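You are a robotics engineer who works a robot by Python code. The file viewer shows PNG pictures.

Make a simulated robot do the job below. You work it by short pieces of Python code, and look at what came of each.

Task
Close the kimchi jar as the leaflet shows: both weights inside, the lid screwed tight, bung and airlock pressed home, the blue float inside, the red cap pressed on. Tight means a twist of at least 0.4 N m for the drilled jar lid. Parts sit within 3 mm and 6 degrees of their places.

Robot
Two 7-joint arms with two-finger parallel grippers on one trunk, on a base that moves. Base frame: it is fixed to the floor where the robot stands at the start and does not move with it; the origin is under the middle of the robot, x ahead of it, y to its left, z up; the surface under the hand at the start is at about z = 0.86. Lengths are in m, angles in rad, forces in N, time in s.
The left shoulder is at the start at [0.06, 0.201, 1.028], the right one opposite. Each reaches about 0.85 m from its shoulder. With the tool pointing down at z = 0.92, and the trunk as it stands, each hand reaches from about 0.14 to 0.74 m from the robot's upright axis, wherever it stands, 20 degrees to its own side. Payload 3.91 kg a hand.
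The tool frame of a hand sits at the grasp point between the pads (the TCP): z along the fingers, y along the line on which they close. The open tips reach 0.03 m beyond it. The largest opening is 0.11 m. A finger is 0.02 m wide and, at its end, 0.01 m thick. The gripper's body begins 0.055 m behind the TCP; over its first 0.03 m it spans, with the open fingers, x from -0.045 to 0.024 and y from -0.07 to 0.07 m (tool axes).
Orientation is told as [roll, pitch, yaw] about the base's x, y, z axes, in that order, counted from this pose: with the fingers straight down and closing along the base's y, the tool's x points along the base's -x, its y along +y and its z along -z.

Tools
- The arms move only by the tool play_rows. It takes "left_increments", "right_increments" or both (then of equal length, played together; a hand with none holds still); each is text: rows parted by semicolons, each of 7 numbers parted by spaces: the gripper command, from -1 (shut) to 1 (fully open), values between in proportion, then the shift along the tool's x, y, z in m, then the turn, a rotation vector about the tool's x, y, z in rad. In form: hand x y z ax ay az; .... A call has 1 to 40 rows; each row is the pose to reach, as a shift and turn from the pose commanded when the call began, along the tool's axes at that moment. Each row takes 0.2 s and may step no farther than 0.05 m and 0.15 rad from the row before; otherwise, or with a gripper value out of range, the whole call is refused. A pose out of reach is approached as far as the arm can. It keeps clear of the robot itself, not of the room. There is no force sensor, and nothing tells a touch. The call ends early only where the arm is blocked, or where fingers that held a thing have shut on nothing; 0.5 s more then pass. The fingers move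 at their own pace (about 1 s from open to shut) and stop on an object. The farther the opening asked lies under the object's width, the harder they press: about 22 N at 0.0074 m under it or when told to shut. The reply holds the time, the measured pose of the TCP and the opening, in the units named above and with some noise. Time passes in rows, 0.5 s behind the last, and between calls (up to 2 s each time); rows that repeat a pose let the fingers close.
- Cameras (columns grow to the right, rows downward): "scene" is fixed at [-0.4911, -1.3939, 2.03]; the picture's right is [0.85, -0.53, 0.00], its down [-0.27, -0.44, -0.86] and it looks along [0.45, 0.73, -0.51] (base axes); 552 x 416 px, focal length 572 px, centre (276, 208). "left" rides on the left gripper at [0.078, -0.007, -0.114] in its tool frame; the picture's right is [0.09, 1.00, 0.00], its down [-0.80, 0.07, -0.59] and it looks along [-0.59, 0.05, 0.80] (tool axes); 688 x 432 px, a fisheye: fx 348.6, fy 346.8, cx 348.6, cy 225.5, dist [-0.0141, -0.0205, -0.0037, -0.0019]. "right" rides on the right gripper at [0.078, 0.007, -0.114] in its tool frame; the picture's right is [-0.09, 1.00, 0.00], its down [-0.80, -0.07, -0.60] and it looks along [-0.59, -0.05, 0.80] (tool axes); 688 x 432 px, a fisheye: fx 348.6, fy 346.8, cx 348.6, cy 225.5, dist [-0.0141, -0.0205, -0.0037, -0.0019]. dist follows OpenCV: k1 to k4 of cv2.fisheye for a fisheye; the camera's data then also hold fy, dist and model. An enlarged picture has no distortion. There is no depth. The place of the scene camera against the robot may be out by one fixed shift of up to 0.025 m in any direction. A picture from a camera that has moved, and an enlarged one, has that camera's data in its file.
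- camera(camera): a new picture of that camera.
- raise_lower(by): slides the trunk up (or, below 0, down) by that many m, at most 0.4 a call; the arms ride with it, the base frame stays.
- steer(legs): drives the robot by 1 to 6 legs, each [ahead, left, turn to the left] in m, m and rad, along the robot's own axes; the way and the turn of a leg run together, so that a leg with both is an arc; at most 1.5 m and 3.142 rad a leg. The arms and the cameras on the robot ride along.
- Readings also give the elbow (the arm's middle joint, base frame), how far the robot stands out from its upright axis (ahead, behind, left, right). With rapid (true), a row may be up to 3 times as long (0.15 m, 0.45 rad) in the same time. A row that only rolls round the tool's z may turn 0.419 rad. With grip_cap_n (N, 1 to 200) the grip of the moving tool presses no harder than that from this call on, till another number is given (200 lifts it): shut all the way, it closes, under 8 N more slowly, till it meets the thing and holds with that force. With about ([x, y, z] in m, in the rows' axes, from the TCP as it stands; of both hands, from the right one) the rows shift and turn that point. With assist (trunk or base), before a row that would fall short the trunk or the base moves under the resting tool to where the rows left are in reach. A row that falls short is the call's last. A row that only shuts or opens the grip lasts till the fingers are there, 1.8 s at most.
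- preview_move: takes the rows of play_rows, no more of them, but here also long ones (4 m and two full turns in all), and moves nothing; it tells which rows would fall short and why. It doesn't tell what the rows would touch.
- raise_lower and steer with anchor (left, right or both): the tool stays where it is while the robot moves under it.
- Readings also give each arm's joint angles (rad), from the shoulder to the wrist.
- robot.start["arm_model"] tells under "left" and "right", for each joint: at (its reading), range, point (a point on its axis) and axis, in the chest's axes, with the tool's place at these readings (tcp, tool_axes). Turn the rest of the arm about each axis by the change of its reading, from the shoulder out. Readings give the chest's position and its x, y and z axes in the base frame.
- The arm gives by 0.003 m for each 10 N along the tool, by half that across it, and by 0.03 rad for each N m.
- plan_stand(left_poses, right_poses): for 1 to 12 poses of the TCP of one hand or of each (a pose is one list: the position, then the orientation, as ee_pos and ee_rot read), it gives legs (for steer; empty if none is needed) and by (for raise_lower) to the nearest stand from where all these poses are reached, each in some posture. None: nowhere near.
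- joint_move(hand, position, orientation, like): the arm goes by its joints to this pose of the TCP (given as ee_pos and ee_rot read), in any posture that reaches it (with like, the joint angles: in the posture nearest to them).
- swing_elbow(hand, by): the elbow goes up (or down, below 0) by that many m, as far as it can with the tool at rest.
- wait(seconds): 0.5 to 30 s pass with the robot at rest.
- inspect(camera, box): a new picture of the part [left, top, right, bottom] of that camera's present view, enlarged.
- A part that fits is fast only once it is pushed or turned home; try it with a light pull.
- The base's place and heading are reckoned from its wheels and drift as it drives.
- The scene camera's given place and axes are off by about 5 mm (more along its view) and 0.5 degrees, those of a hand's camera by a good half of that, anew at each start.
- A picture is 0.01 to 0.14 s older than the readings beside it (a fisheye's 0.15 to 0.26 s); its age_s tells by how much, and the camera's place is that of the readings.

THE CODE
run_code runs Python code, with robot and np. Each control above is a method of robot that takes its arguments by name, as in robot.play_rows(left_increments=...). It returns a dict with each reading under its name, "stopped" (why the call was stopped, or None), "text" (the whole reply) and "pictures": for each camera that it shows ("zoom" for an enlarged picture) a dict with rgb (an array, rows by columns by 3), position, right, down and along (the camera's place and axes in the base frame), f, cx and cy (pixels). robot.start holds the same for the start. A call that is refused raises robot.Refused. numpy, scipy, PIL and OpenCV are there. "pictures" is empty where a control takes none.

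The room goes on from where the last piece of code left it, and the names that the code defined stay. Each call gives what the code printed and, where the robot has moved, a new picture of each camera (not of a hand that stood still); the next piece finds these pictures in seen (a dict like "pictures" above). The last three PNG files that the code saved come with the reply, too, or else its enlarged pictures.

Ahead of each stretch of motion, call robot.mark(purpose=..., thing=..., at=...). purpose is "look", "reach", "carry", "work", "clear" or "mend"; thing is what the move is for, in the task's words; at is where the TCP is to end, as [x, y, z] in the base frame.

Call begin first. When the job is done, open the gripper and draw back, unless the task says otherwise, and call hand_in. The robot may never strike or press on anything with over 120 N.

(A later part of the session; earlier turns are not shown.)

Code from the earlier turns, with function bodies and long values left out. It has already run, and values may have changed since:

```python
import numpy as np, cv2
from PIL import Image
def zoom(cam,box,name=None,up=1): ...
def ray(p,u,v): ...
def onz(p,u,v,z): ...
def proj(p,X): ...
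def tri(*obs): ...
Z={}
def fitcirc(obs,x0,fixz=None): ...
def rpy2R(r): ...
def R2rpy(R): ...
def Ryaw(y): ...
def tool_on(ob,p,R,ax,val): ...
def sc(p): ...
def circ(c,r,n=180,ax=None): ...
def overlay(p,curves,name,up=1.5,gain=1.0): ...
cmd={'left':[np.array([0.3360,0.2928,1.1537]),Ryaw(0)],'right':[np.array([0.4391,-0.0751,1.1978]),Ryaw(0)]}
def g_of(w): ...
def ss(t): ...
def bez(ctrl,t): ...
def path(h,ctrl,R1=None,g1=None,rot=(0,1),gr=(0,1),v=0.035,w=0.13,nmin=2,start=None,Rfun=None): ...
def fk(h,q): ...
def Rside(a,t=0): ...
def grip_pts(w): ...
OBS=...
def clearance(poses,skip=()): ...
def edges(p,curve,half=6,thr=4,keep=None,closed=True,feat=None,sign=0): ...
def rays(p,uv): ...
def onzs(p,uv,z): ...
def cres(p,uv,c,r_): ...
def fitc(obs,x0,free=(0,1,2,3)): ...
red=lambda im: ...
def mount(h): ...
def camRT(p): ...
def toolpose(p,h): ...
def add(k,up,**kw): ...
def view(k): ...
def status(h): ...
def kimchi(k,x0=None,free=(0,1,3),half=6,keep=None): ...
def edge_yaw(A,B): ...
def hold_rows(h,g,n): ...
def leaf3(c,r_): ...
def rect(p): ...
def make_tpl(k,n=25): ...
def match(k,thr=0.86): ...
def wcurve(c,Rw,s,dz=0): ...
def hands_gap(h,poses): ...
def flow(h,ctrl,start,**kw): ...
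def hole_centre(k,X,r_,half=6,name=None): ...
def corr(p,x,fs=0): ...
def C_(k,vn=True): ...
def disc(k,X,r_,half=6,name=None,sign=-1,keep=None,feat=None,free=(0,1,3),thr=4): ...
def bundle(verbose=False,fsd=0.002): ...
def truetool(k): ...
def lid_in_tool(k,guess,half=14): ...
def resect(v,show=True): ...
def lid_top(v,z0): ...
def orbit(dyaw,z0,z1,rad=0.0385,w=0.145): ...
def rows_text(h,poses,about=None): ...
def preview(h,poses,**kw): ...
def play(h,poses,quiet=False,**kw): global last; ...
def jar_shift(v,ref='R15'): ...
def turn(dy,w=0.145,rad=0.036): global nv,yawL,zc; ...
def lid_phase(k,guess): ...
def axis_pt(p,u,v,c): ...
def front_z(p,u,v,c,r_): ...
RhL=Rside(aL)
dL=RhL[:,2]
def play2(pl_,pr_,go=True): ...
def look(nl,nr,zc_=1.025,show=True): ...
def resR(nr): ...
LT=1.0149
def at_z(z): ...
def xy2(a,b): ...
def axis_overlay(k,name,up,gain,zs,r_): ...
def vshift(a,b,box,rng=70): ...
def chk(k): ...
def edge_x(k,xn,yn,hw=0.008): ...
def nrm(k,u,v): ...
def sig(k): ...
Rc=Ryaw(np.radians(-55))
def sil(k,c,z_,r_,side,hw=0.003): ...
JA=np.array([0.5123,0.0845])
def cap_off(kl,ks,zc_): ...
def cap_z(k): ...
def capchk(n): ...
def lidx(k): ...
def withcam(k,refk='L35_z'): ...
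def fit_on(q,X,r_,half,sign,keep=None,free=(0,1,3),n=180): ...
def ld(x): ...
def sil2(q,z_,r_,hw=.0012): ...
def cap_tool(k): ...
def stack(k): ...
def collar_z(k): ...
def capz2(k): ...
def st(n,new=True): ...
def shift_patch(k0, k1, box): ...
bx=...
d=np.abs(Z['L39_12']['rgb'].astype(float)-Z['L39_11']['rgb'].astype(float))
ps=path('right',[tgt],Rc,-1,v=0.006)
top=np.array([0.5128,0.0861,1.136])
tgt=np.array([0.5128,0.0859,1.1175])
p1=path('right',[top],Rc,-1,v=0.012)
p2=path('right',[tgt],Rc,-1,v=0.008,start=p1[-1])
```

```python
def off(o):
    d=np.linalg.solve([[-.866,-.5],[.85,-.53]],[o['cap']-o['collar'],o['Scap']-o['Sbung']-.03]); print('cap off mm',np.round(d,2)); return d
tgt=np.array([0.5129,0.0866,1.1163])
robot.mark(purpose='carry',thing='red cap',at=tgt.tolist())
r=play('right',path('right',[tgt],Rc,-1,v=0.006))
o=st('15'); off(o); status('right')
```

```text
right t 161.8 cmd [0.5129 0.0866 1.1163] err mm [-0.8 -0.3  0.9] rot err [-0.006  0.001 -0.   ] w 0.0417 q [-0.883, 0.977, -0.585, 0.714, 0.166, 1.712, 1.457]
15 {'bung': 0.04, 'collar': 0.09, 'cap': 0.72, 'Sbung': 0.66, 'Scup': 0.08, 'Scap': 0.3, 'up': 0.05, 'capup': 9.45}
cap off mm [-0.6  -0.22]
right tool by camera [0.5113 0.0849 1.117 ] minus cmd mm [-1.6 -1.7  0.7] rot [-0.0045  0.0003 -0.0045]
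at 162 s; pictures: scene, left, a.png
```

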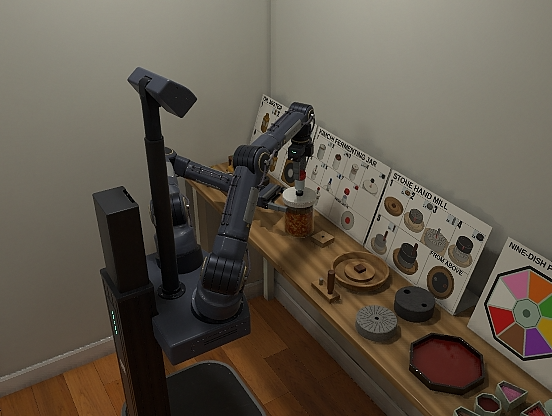

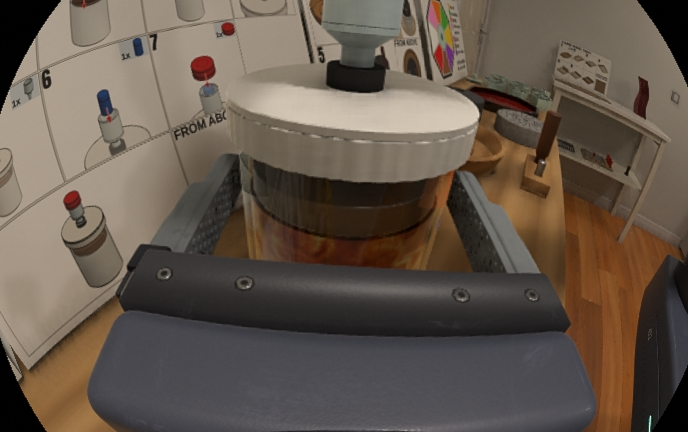

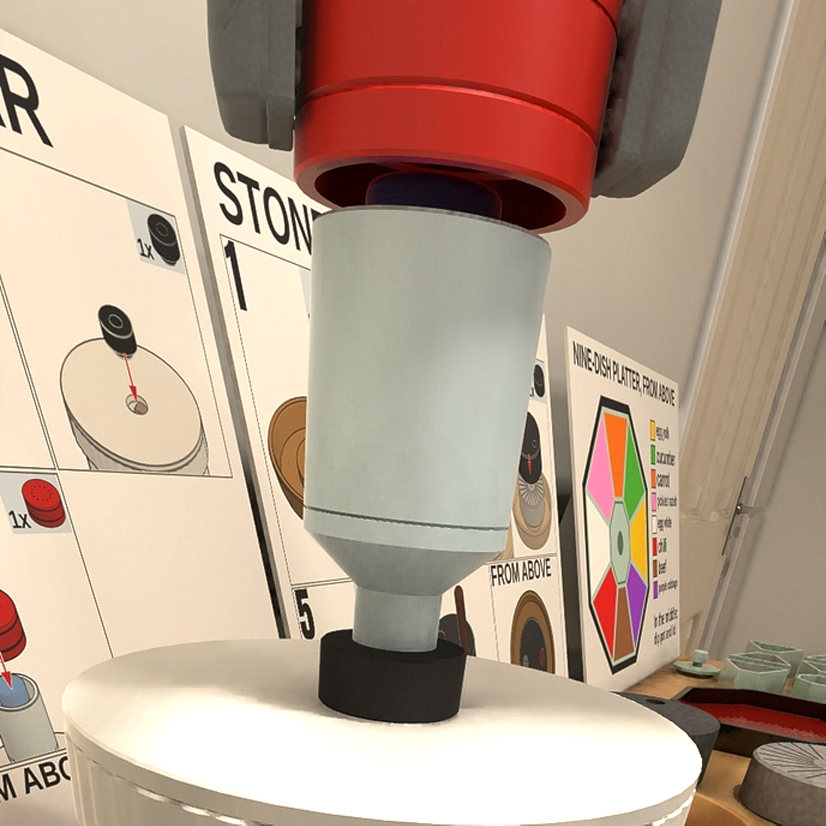

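```python
for n in ['0','1','2','3','4','5','6','7','8','10','11','12','13','14','15']:
    o=st(n,False); off(o)
```

```text
0 {'bung': 0.07, 'collar': 0.12, 'cap': 0.15, 'Sbung': 0.15, 'Scup': -0.15, 'Scap': 0.22, 'up': 0.0, 'capup': 0.0}
cap off mm [ 0.   -0.07]
1 {'bung': 0.07, 'collar': 0.1, 'cap': 0.53, 'Sbung': 0.15, 'Scup': -0.13, 'Scap': -0.13, 'up': 0.0, 'capup': 1.1}
cap off mm [-0.43 -0.11]
2 {'bung': 0.07, 'collar': 0.12, 'cap': 0.5, 'Sbung': 0.18, 'Scup': -0.13, 'Scap': 0.07, 'up': 0.0, 'capup': 8.0}
cap off mm [-0.31 -0.23]
3 {'bung': 0.08, 'collar': 0.19, 'cap': -0.57, 'Sbung': 0.18, 'Scup': -0.13, 'Scap': 0.18, 'up': -0.05, 'capup': 5.6}
cap off mm [0.44 0.76]
4 {'bung': 0.07, 'collar': 0.12, 'cap': -0.41, 'Sbung': 0.22, 'Scup': -0.15, 'Scap': 0.18, 'up': 0.0, 'capup': 5.55}
cap off mm [0.28 0.58]
5 {'bung': 0.07, 'collar': 0.11, 'cap': 0.32, 'Sbung': 0.23, 'Scup': -0.1, 'Scap': 0.03, 'up': 0.0, 'capup': 6.9}
cap off mm [-0.26  0.02]
6 {'bung': 0.07, 'collar': 0.11, 'cap': 0.21, 'Sbung': 0.26, 'Scup': -0.12, 'Scap': 0.03, 'up': 0.0, 'capup': 2.65}
cap off mm [-0.21  0.16]
7 {'bung': 0.05, 'collar': 0.06, 'cap': -0.29, 'Sbung': 0.27, 'Scup': -0.1, 'Scap': 0.27, 'up': 0.0, 'capup': 1.05}
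cap off mm [0.19 0.37]
8 {'bung': 0.06, 'collar': 0.13, 'cap': 0.5, 'Sbung': 0.31, 'Scup': -0.12, 'Scap': 0.32, 'up': 0.0, 'capup': 0.7}
cap off mm [-0.23 -0.34]
10 {'bung': 0.05, 'collar': 0.08, 'cap': 0.09, 'Sbung': 0.33, 'Scup': -0.12, 'Scap': 0.28, 'up': -0.05, 'capup': -0.15}
cap off mm [-0.05  0.07]
11 {'bung': 0.04, 'collar': 0.07, 'cap': 0.09, 'Sbung': 0.41, 'Scup': 0.0, 'Scap': 0.43, 'up': 0.05, 'capup': -0.05}
cap off mm [-0.02 -0.01]
12 {'bung': 0.04, 'collar': 0.07, 'cap': 0.05, 'Sbung': 0.59, 'Scup': 0.08, 'Scap': 0.63, 'up': 0.05, 'capup': -0.05}
cap off mm [0.02 0.01]
13 {'bung': 0.04, 'collar': 0.09, 'cap': 0.38, 'Sbung': 0.61, 'Scup': 0.0, 'Scap': 0.3, 'up': 0.0, 'capup': 4.25}
cap off mm [-0.37  0.05]
14 {'bung': 0.04, 'collar': 0.09, 'cap': 0.83, 'Sbung': 0.64, 'Scup': 0.07, 'Scap': 1.22, 'up': 0.05, 'capup': 9.8}
cap off mm [-0.13 -1.25]
15 {'bung': 0.04, 'collar': 0.09, 'cap': 0.72, 'Sbung': 0.66, 'Scup': 0.08, 'Scap': 0.3, 'up': 0.05, 'capup': 9.45}
cap off mm [-0.6  -0.22]
at 162 s; pictures: a.png
```

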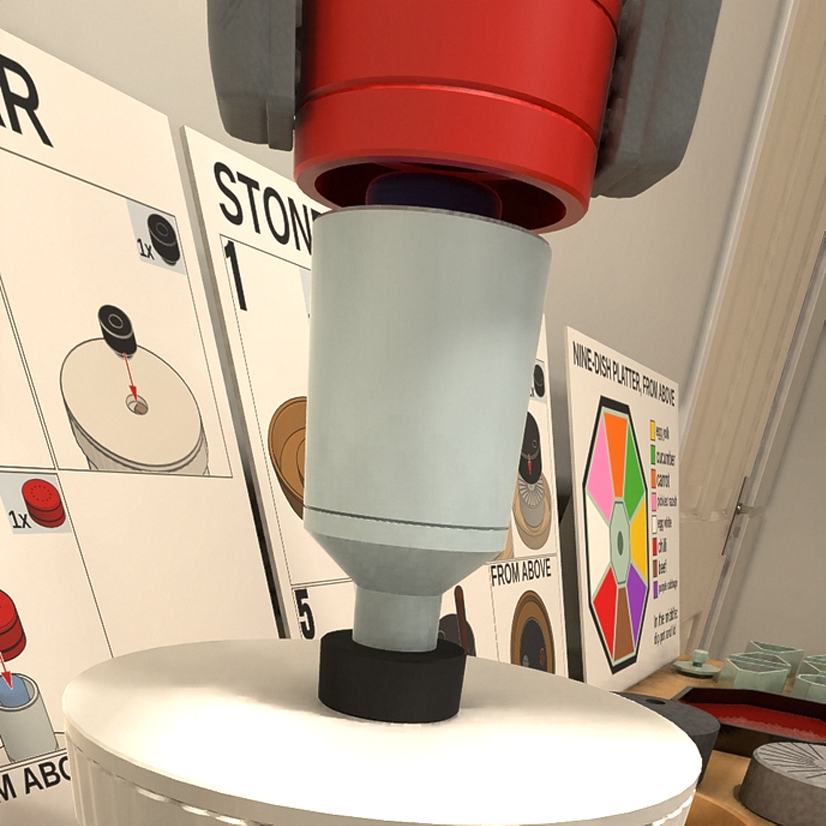

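```python
tgt=np.array([0.5133,0.0864,1.1105])
robot.mark(purpose='carry',thing='red cap',at=tgt.tolist())
ps=[(np.array([0.5133,0.0865,1.1148]),Rc,-1),(np.array([0.5133,0.0864,1.1125]),Rc,-1),(tgt,Rc,-1)]
r=play('right',ps)
o=st('16'); off(o); status('right')
```

```text
right t 162.7 cmd [0.5133 0.0864 1.1105] err mm [-0.7 -0.6  1.7] rot err [-0.004 -0.001 -0.   ] w 0.0417 q [-0.887, 0.974, -0.585, 0.74, 0.166, 1.689, 1.456]
16 {'bung': 0.04, 'collar': 0.1, 'cap': 0.23, 'Sbung': 0.68, 'Scup': 0.32, 'Scap': 0.83, 'up': 0.05, 'capup': 3.15}
cap off mm [-0.01 -0.24]
right tool by camera [0.5118 0.085  1.1115] minus cmd mm [-1.5 -1.4  1. ] rot [-0.0042  0.0005 -0.0024]
at 163 s; pictures: scene, right, left, a.png
```

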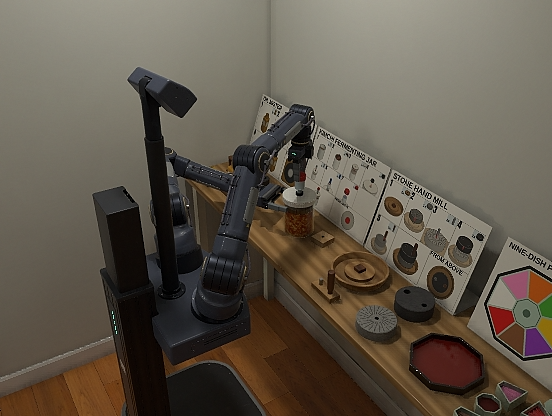

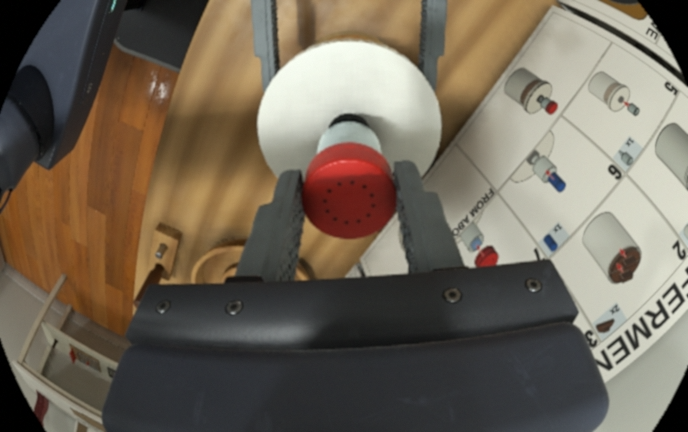

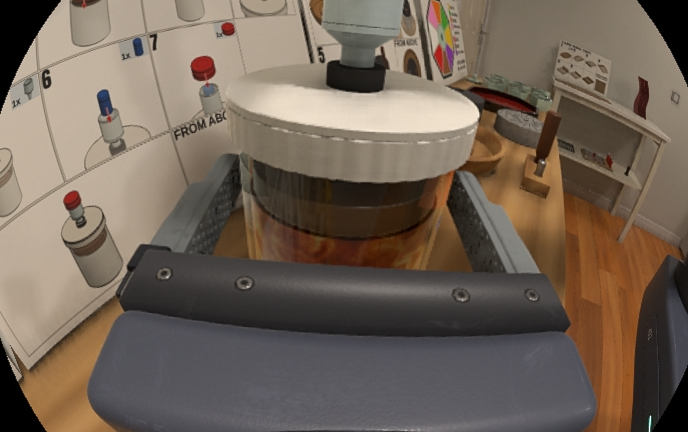

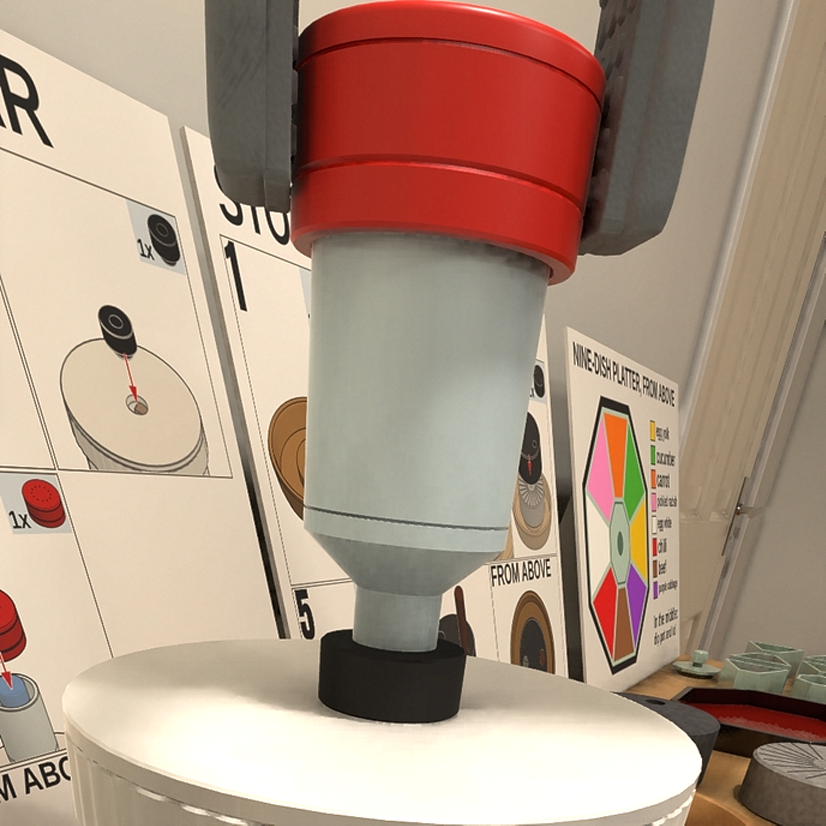

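```python
tgt=np.array([0.5138,0.0864,1.0965])
robot.mark(purpose='work',thing='red cap',at=tgt.tolist())
ps=path('right',[np.array([0.5133,0.0864,1.106]),tgt],Rc,-1,v=0.004)
print(len(ps))
r=play('right',ps)
o=st('17'); off(o); status('right')
```

```text
6
right t 164.1 cmd [0.5138 0.0864 1.0965] err mm [-3.4  0.2 10.8] rot err [ 0.002 -0.007  0.001] w 0.0418 q [-0.89, 0.969, -0.585, 0.763, 0.164, 1.663, 1.452]
17 {'bung': 0.04, 'collar': 0.14, 'cap': 0.28, 'Sbung': 0.68, 'Scup': 0.15, 'Scap': 0.52, 'up': 0.0, 'capup': -0.15}
cap off mm [-0.19  0.05]
right tool by camera [0.5109 0.086  1.1077] minus cmd mm [-2.9 -0.4 11.2] rot [ 0.0023 -0.0083 -0.001 ]
at 164 s; pictures: scene, right, left, a.png
```

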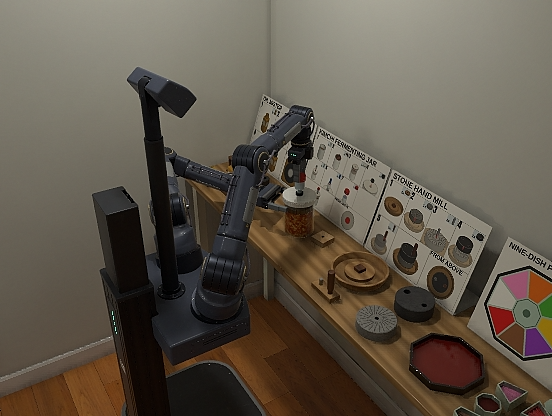

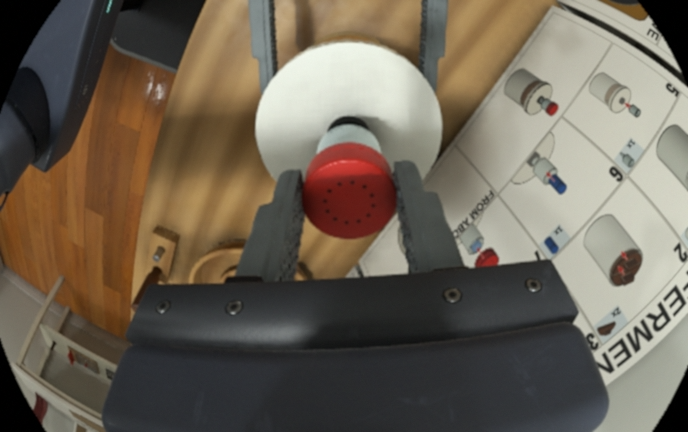

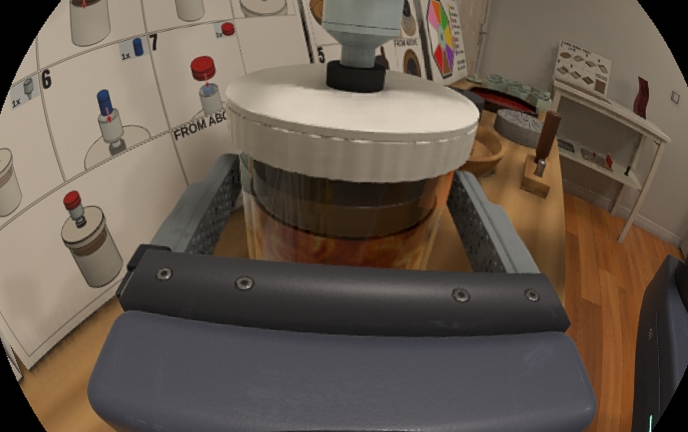

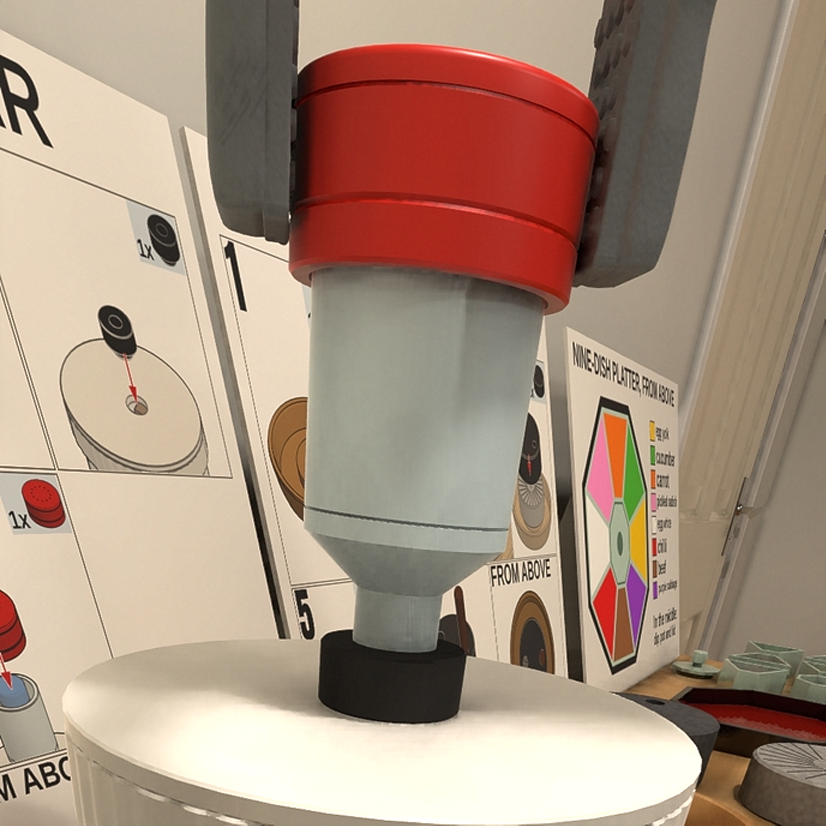

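```python
tgt=np.array([0.5133,0.0862,1.1087])
robot.mark(purpose='work',thing='red cap',at=tgt.tolist())
ps=path('right',[tgt],Rc,-1,v=0.004)
print(len(ps))
r=play('right',ps)
o=st('18'); off(o); status('right')
```

```text
6
right t 165.4 cmd [0.5133 0.0862 1.1087] err mm [-0.9 -0.1 -0.3] rot err [-0.005 -0.002 -0.001] w 0.0417 q [-0.887, 0.972, -0.581, 0.752, 0.164, 1.676, 1.454]
18 {'bung': 0.03, 'collar': 0.04, 'cap': -0.01, 'Sbung': 0.7, 'Scup': 0.43, 'Scap': 0.88, 'up': 0.05, 'capup': -0.05}
cap off mm [ 0.11 -0.1 ]
right tool by camera [0.5118 0.0863 1.1079] minus cmd mm [-1.5  0.1 -0.8] rot [-0.0016 -0.0009 -0.001 ]
at 165 s; pictures: scene, a.png
```

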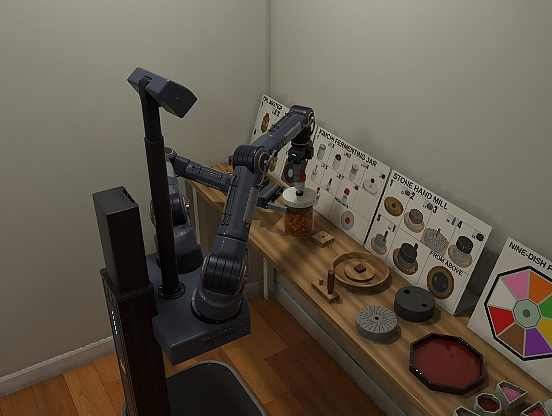

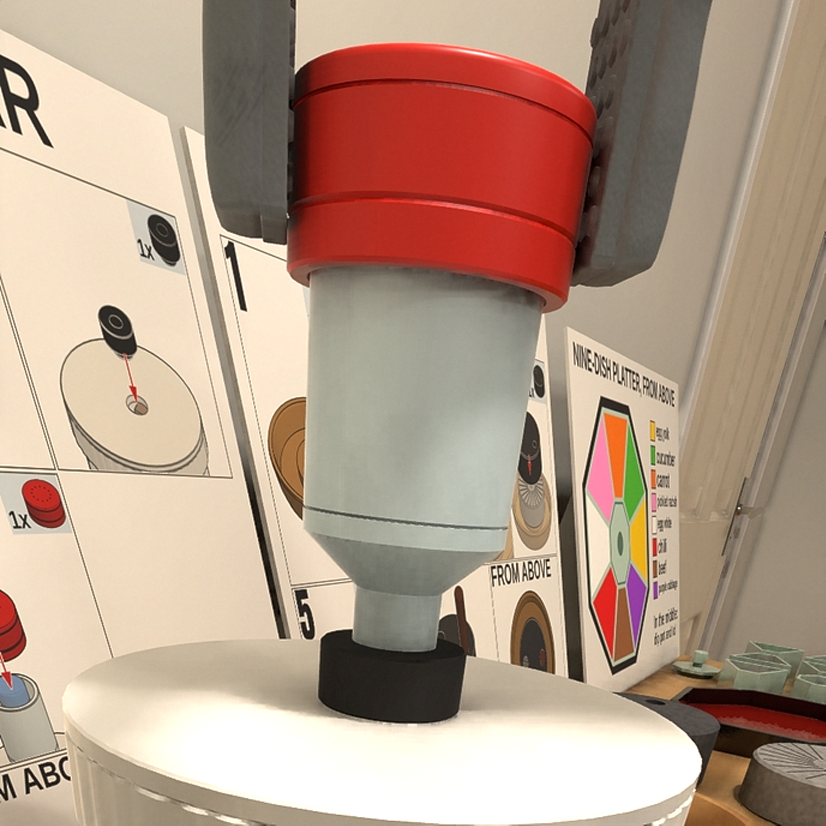

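```python
p0=np.array([0.5133,0.0862,1.1083]); go=g_of(0.068)
rel=[(p0,Rc,go)]*3
end=np.array([0.43,-0.06,1.175])
out=path('right',[np.array([0.5133,0.0862,1.165]),np.array([0.505,0.07,1.19]),end],Rc,1.0,gr=(0,0.8),v=0.03,start=(p0,Rc,go))
for p,R,g in out: print(np.round(p,4),round(g,2))
preview('right',rel+out)
print(hands_gap('right',out)); print(clearance(out))
print(OBS); print(cmd['left'],dL)
```

```text
[0.5132 0.086  1.1175] 0.29
[0.5122 0.0841 1.1357] 0.41
[0.506  0.073  1.1597] 0.61
[0.4943 0.0521 1.1729] 0.78
[0.4809 0.0286 1.178 ] 0.91
[0.4672 0.0047 1.1793] 1.0
[ 0.4535 -0.0192  1.1786] 1.0
[ 0.4418 -0.0396  1.1771] 1.0
[ 0.4339 -0.0532  1.1758] 1.0
[ 0.43  -0.06   1.175] 1.0
13 rows: every row is in reach
0.106
{'jar': 0.0772, 'handle': 0.2503, 'lid': 0.0723, 'oil': 0.2902, 'bung': 0.0651, 'stand': 0.2113, 'air': 0.017, 'bowl': 0.2751, 'table': 0.2275, 'leaf': 0.1318}
{'jar': (np.float64(0.5108), np.float64(0.0856), 0.0555, np.float64(1.0102828118998664)), 'handle': (0.385, -0.289, 0.015, 0.96), 'lid': (np.float64(0.5108), np.float64(0.0856), 0.061, 1.0152), 'oil': (0.445, 0.46, 0.045, 1.03), 'bung': (np.float64(0.5115714068159048), np.float64(0.08507635360809736), 0.014, 1.0258999999999998), 'stand': (np.float64(0.5457), np.float64(-0.0244), 0.042, 0.884), 'air': (np.float64(0.5115714068159048), np.float64(0.08507635360809736), 0.018, 1.087), 'bowl': (0.555, -0.235, 0.097, 0.895)}
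[array([0.4903, 0.1264, 0.972 ]), array([[ 0.   , -0.866,  0.5  ],
       [-0.   , -0.5  , -0.866],
       [ 1.   ,  0.   , -0.   ]])] [ 0.5   -0.866 -0.   ]
at 165 s; pictures: scene
```

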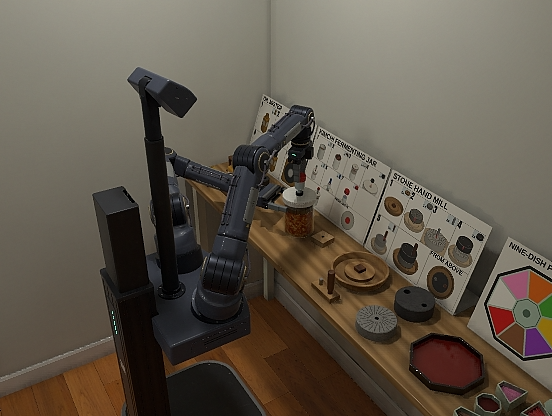

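```python
p0=cmd['right'][0].copy()
out=path('right',[np.array([0.5133,0.0862,1.165]),np.array([0.505,0.07,1.19]),end],Rc,1.0,gr=(0,0.8),v=0.03,start=(p0,Rc,go))
robot.mark(purpose='clear',thing='red cap',at=end.tolist())
r=play('right',[(p0,Rc,go)]+out)
o=st('19'); off(o)
overlay(Z['S_19'],[],'b.png',1.6,1.6)
```

```text
right t 168.9 cmd [ 0.43  -0.06   1.175] err mm [-1.4 -1.1  0.8] rot err [-0.002 -0.003 -0.001] w 0.1099 q [-1.051, 0.475, -0.707, 1.251, -0.023, 1.648, 1.342]
19 {'bung': 0.04, 'collar': 0.1, 'cap': 0.12, 'Sbung': 0.96, 'Scup': 0.32, 'Scap': 0.77, 'up': 0.05, 'capup': -0.1}
cap off mm [-0.14  0.2 ]
at 169 s; pictures: scene, right, left, a.png, b.png
```

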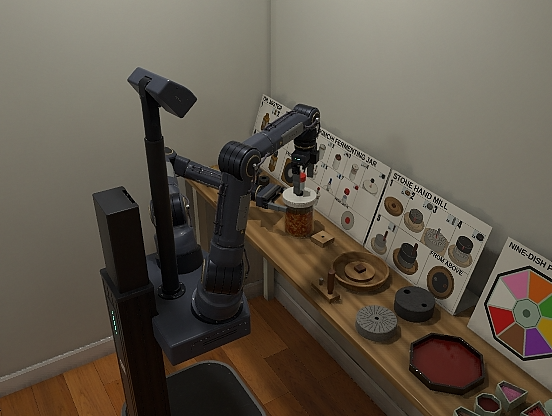

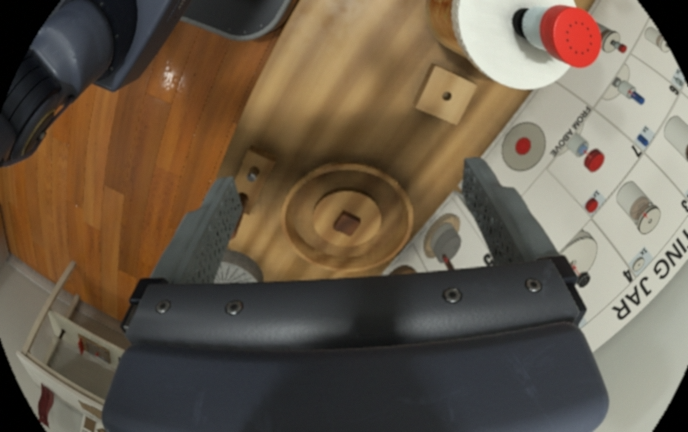

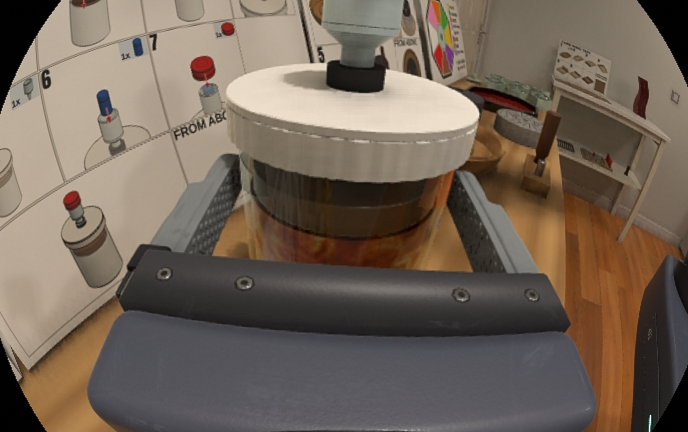

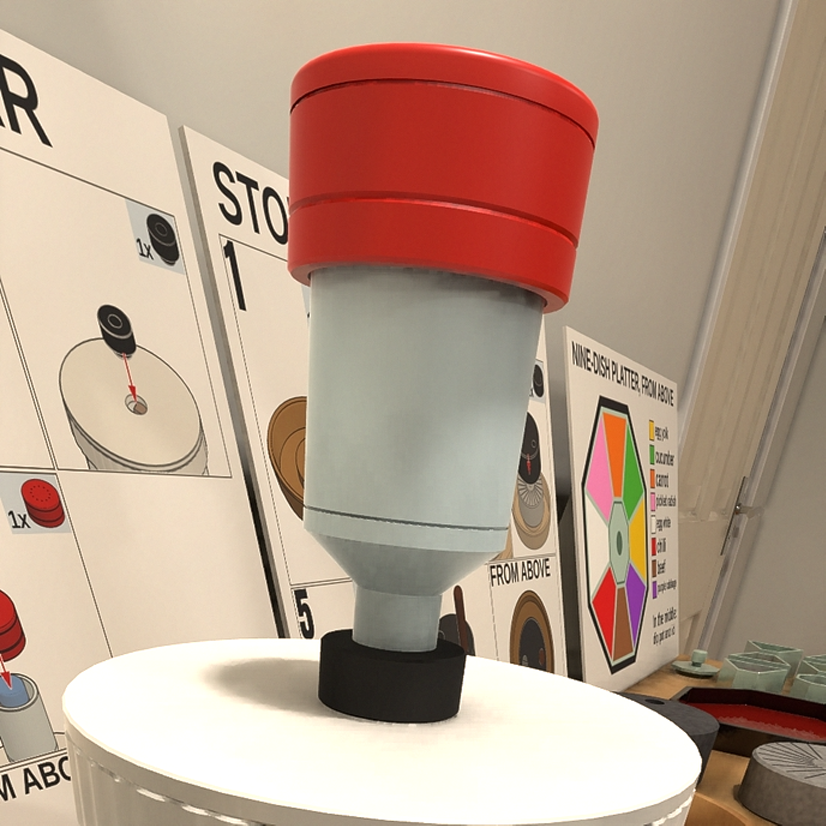

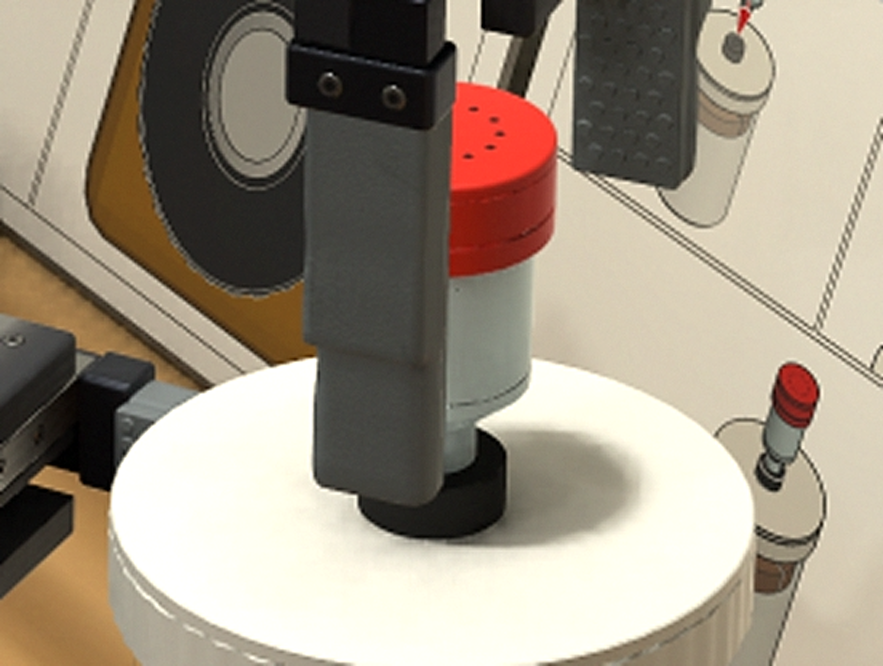

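```python
pl=cmd['left'][0].copy()
endL=pl-0.085*dL+np.array([-0.025,-0.01,0.035])
outL=path('left',[pl-0.05*dL,endL],RhL,1.0,v=0.025,start=(pl,RhL,1.0))
for p,R,g in outL: print(np.round(p,4),round(g,2))
preview('left',[(pl,RhL,1.0)]+outL)
print(clearance(outL))
print({k:v for k,v in last.items() if k.startswith('left') or 'chest' in k})
s0=robot.start['pictures']['scene']['rgb']; s1=robot.camera(camera='scene')['pictures']['scene']['rgb']
im=np.concatenate([s0[90:400,150:552],s1[90:400,150:552]],0); im=np.clip(im*1.6,0,255).astype(np.uint8)
Image.fromarray(im).resize((im.shape[1]*2,im.shape[0]*2),Image.LANCZOS).save('a.png')
Z['S20']=zoom('scene',[160,120,330,248]); overlay(Z['S20'],[],'b.png',2,1.8)
```

```text
[0.4866 0.1326 0.9722] 1.0
[0.4784 0.1444 0.9737] 1.0
[0.4646 0.1603 0.9789] 1.0
[0.4496 0.1736 0.9873] 1.0
[0.4363 0.1827 0.9965] 1.0
[0.4273 0.1878 1.0034] 1.0
[0.4228 0.19   1.007 ] 1.0
8 rows: every row is in reach
{'jar': 0.0017, 'handle': 0.3531, 'lid': -0.0038, 'oil': 0.0504, 'bung': 0.0439, 'stand': 0.124, 'air': 0.0399, 'bowl': 0.2406, 'table': 0.0672, 'leaf': 0.1177}
{'left_ee_pos': [0.4878, 0.1273, 0.973], 'left_ee_rot': [0.686, 1.569, 2.779], 'left_gripper_width': 0.1028, 'left_joint angles': [-1.941, -1.168, -1.941, 2.026, -2.428, -0.358, -2.36], 'left_elbow': [0.173, 0.517, 1.0517], 'chest position': [0.0016, 0.0022, 1.0278], 'chest axes': [[1.0, 0.0, -0.0014], [0.0, 1.0, -0.0014], [0.0014, 0.0014, 1.0]]}
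at 169 s; pictures: scene, a.png, b.png
```

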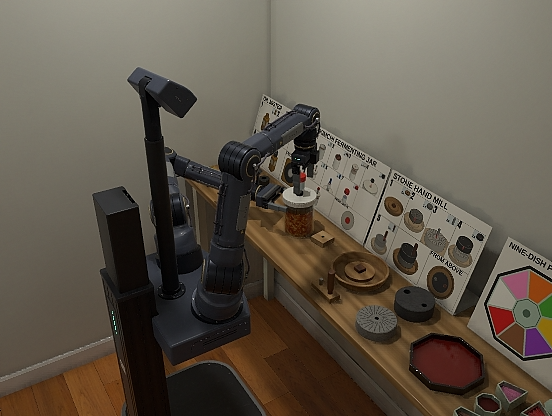

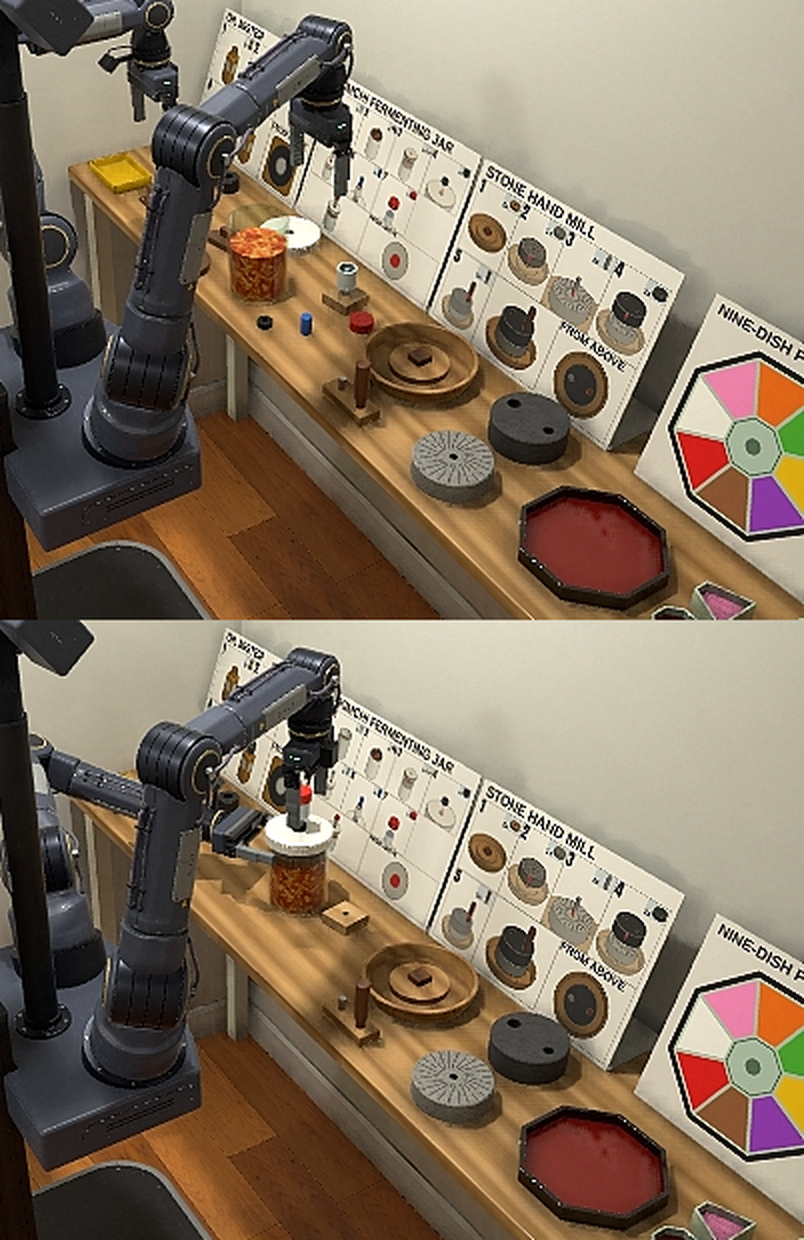

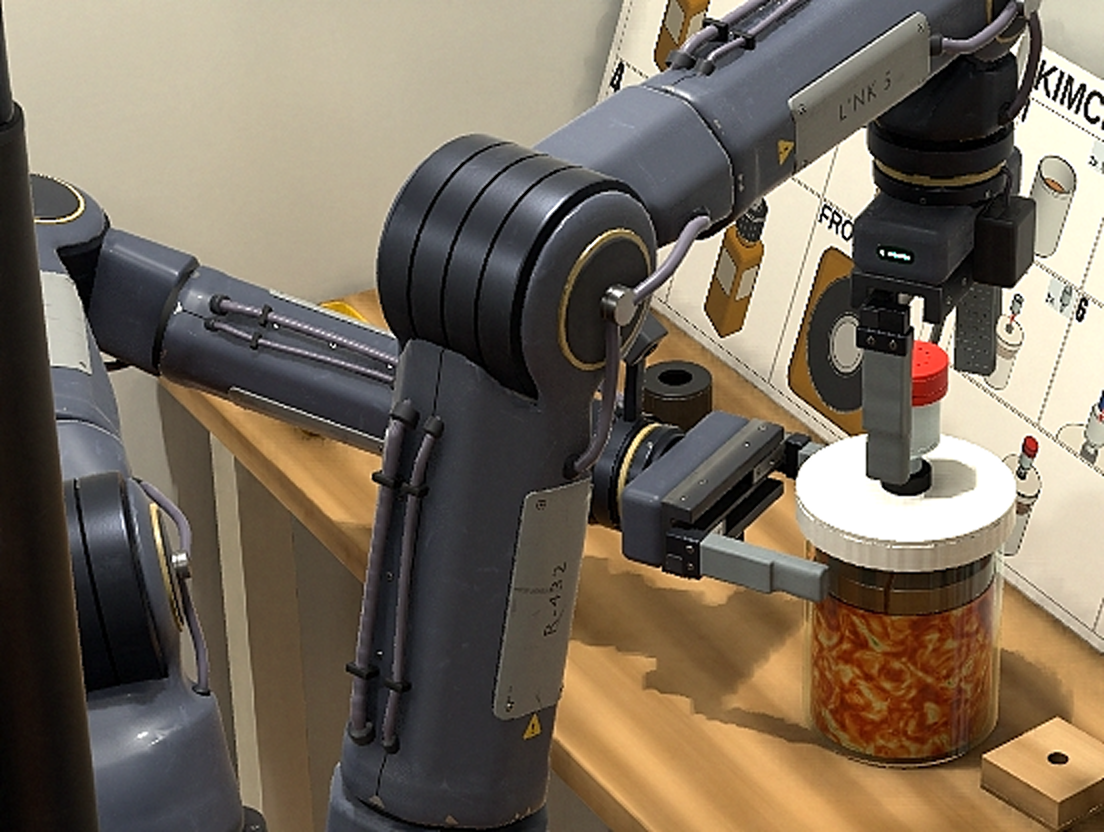

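```python
endL=pl-0.105*dL+np.array([-0.028,-0.016,0.055])
outL=path('left',[pl-0.06*dL,endL],RhL,1.0,v=0.025,start=(pl,RhL,1.0))
cl=clearance(outL[2:]); print(cl, clearance(outL[-1:]))
pv=robot.preview_move(left_increments=rows_text('left',[(pl,RhL,1.0)]+outL)); print(pv['text'])
if 'every row' in pv['text'] and cl['oil']>0.04:
    robot.mark(purpose='clear',thing='kimchi jar',at=endL.tolist())
    r=play('left',[(pl,RhL,1.0)]+outL)
    Z['Lf']=zoom('left',[150,0,450,280]); overlay(Z['Lf'],[],'a.png',1.3,1.4)
    Z['Sf']=zoom('scene',[160,120,340,255]); overlay(Z['Sf'],[],'b.png',2,1.7)
```

```text
{'jar': 0.0239, 'handle': 0.3792, 'lid': 0.0184, 'oil': 0.0495, 'bung': 0.0657, 'stand': 0.1582, 'air': 0.0617, 'bowl': 0.2764, 'table': 0.075, 'leaf': 0.1417} {'jar': 0.0682, 'handle': 0.421, 'lid': 0.0624, 'oil': 0.0728, 'bung': 0.1101, 'stand': 0.2375, 'air': 0.1061, 'bowl': 0.3465, 'table': 0.122, 'leaf': 0.2081}
every row is in reach
left t 171.2 cmd [0.4098 0.2013 1.027 ] err mm [ 0.3 -0.6 -0.1] rot err [ 0.001  0.003 -0.001] w 0.1099 q [-1.543, -0.867, -1.785, 2.175, -2.416, -0.648, -2.224]
at 171 s; pictures: scene, left, a.png, b.png
```

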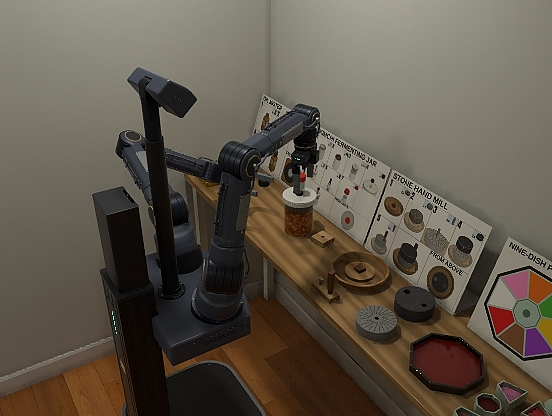

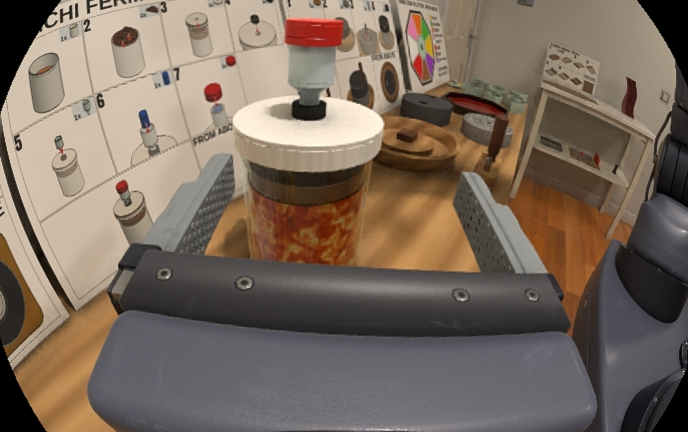

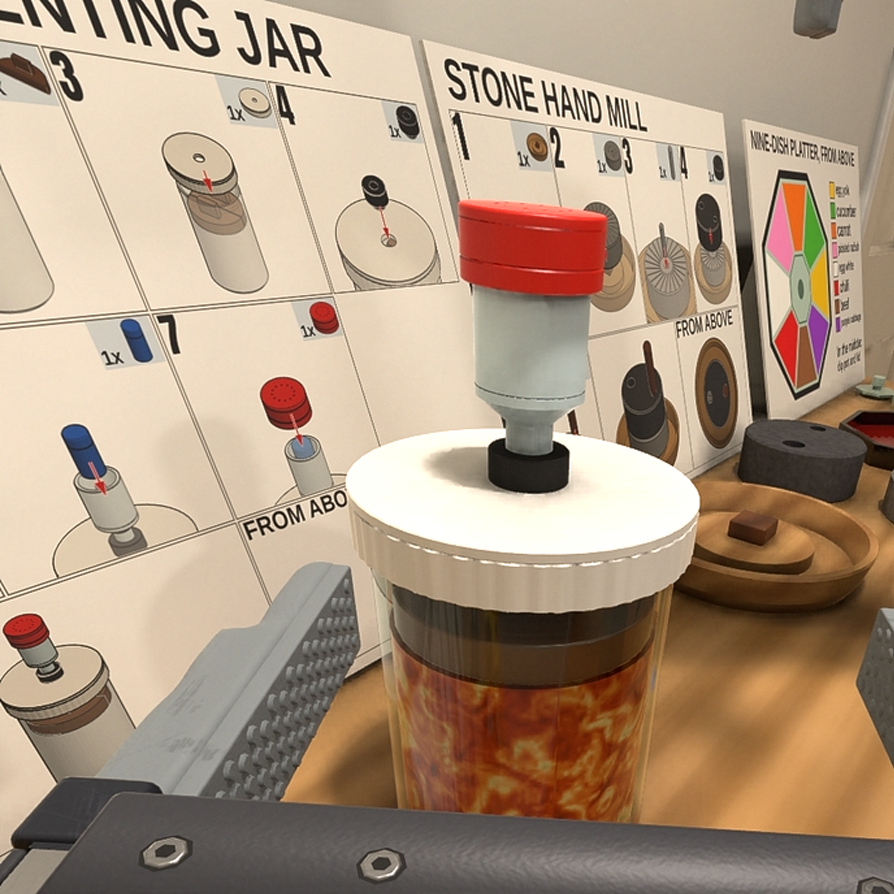

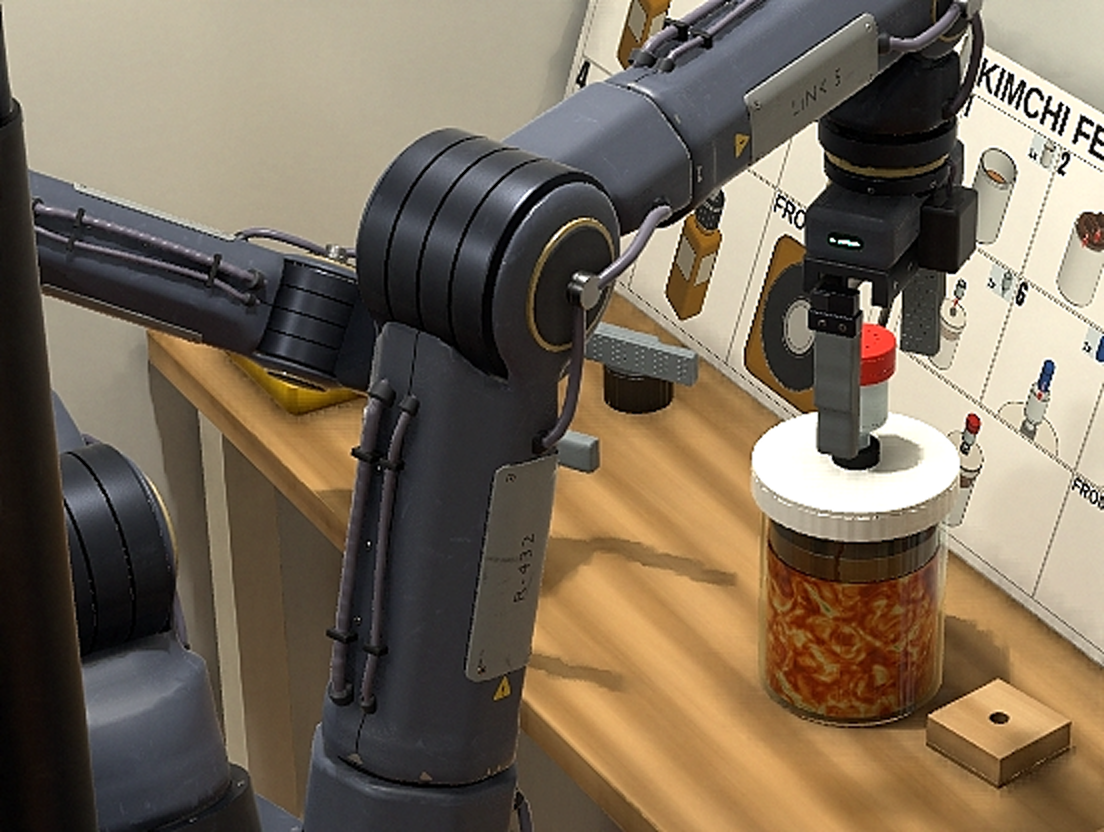

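Request:
hand_in()

```text
Handed in.
```

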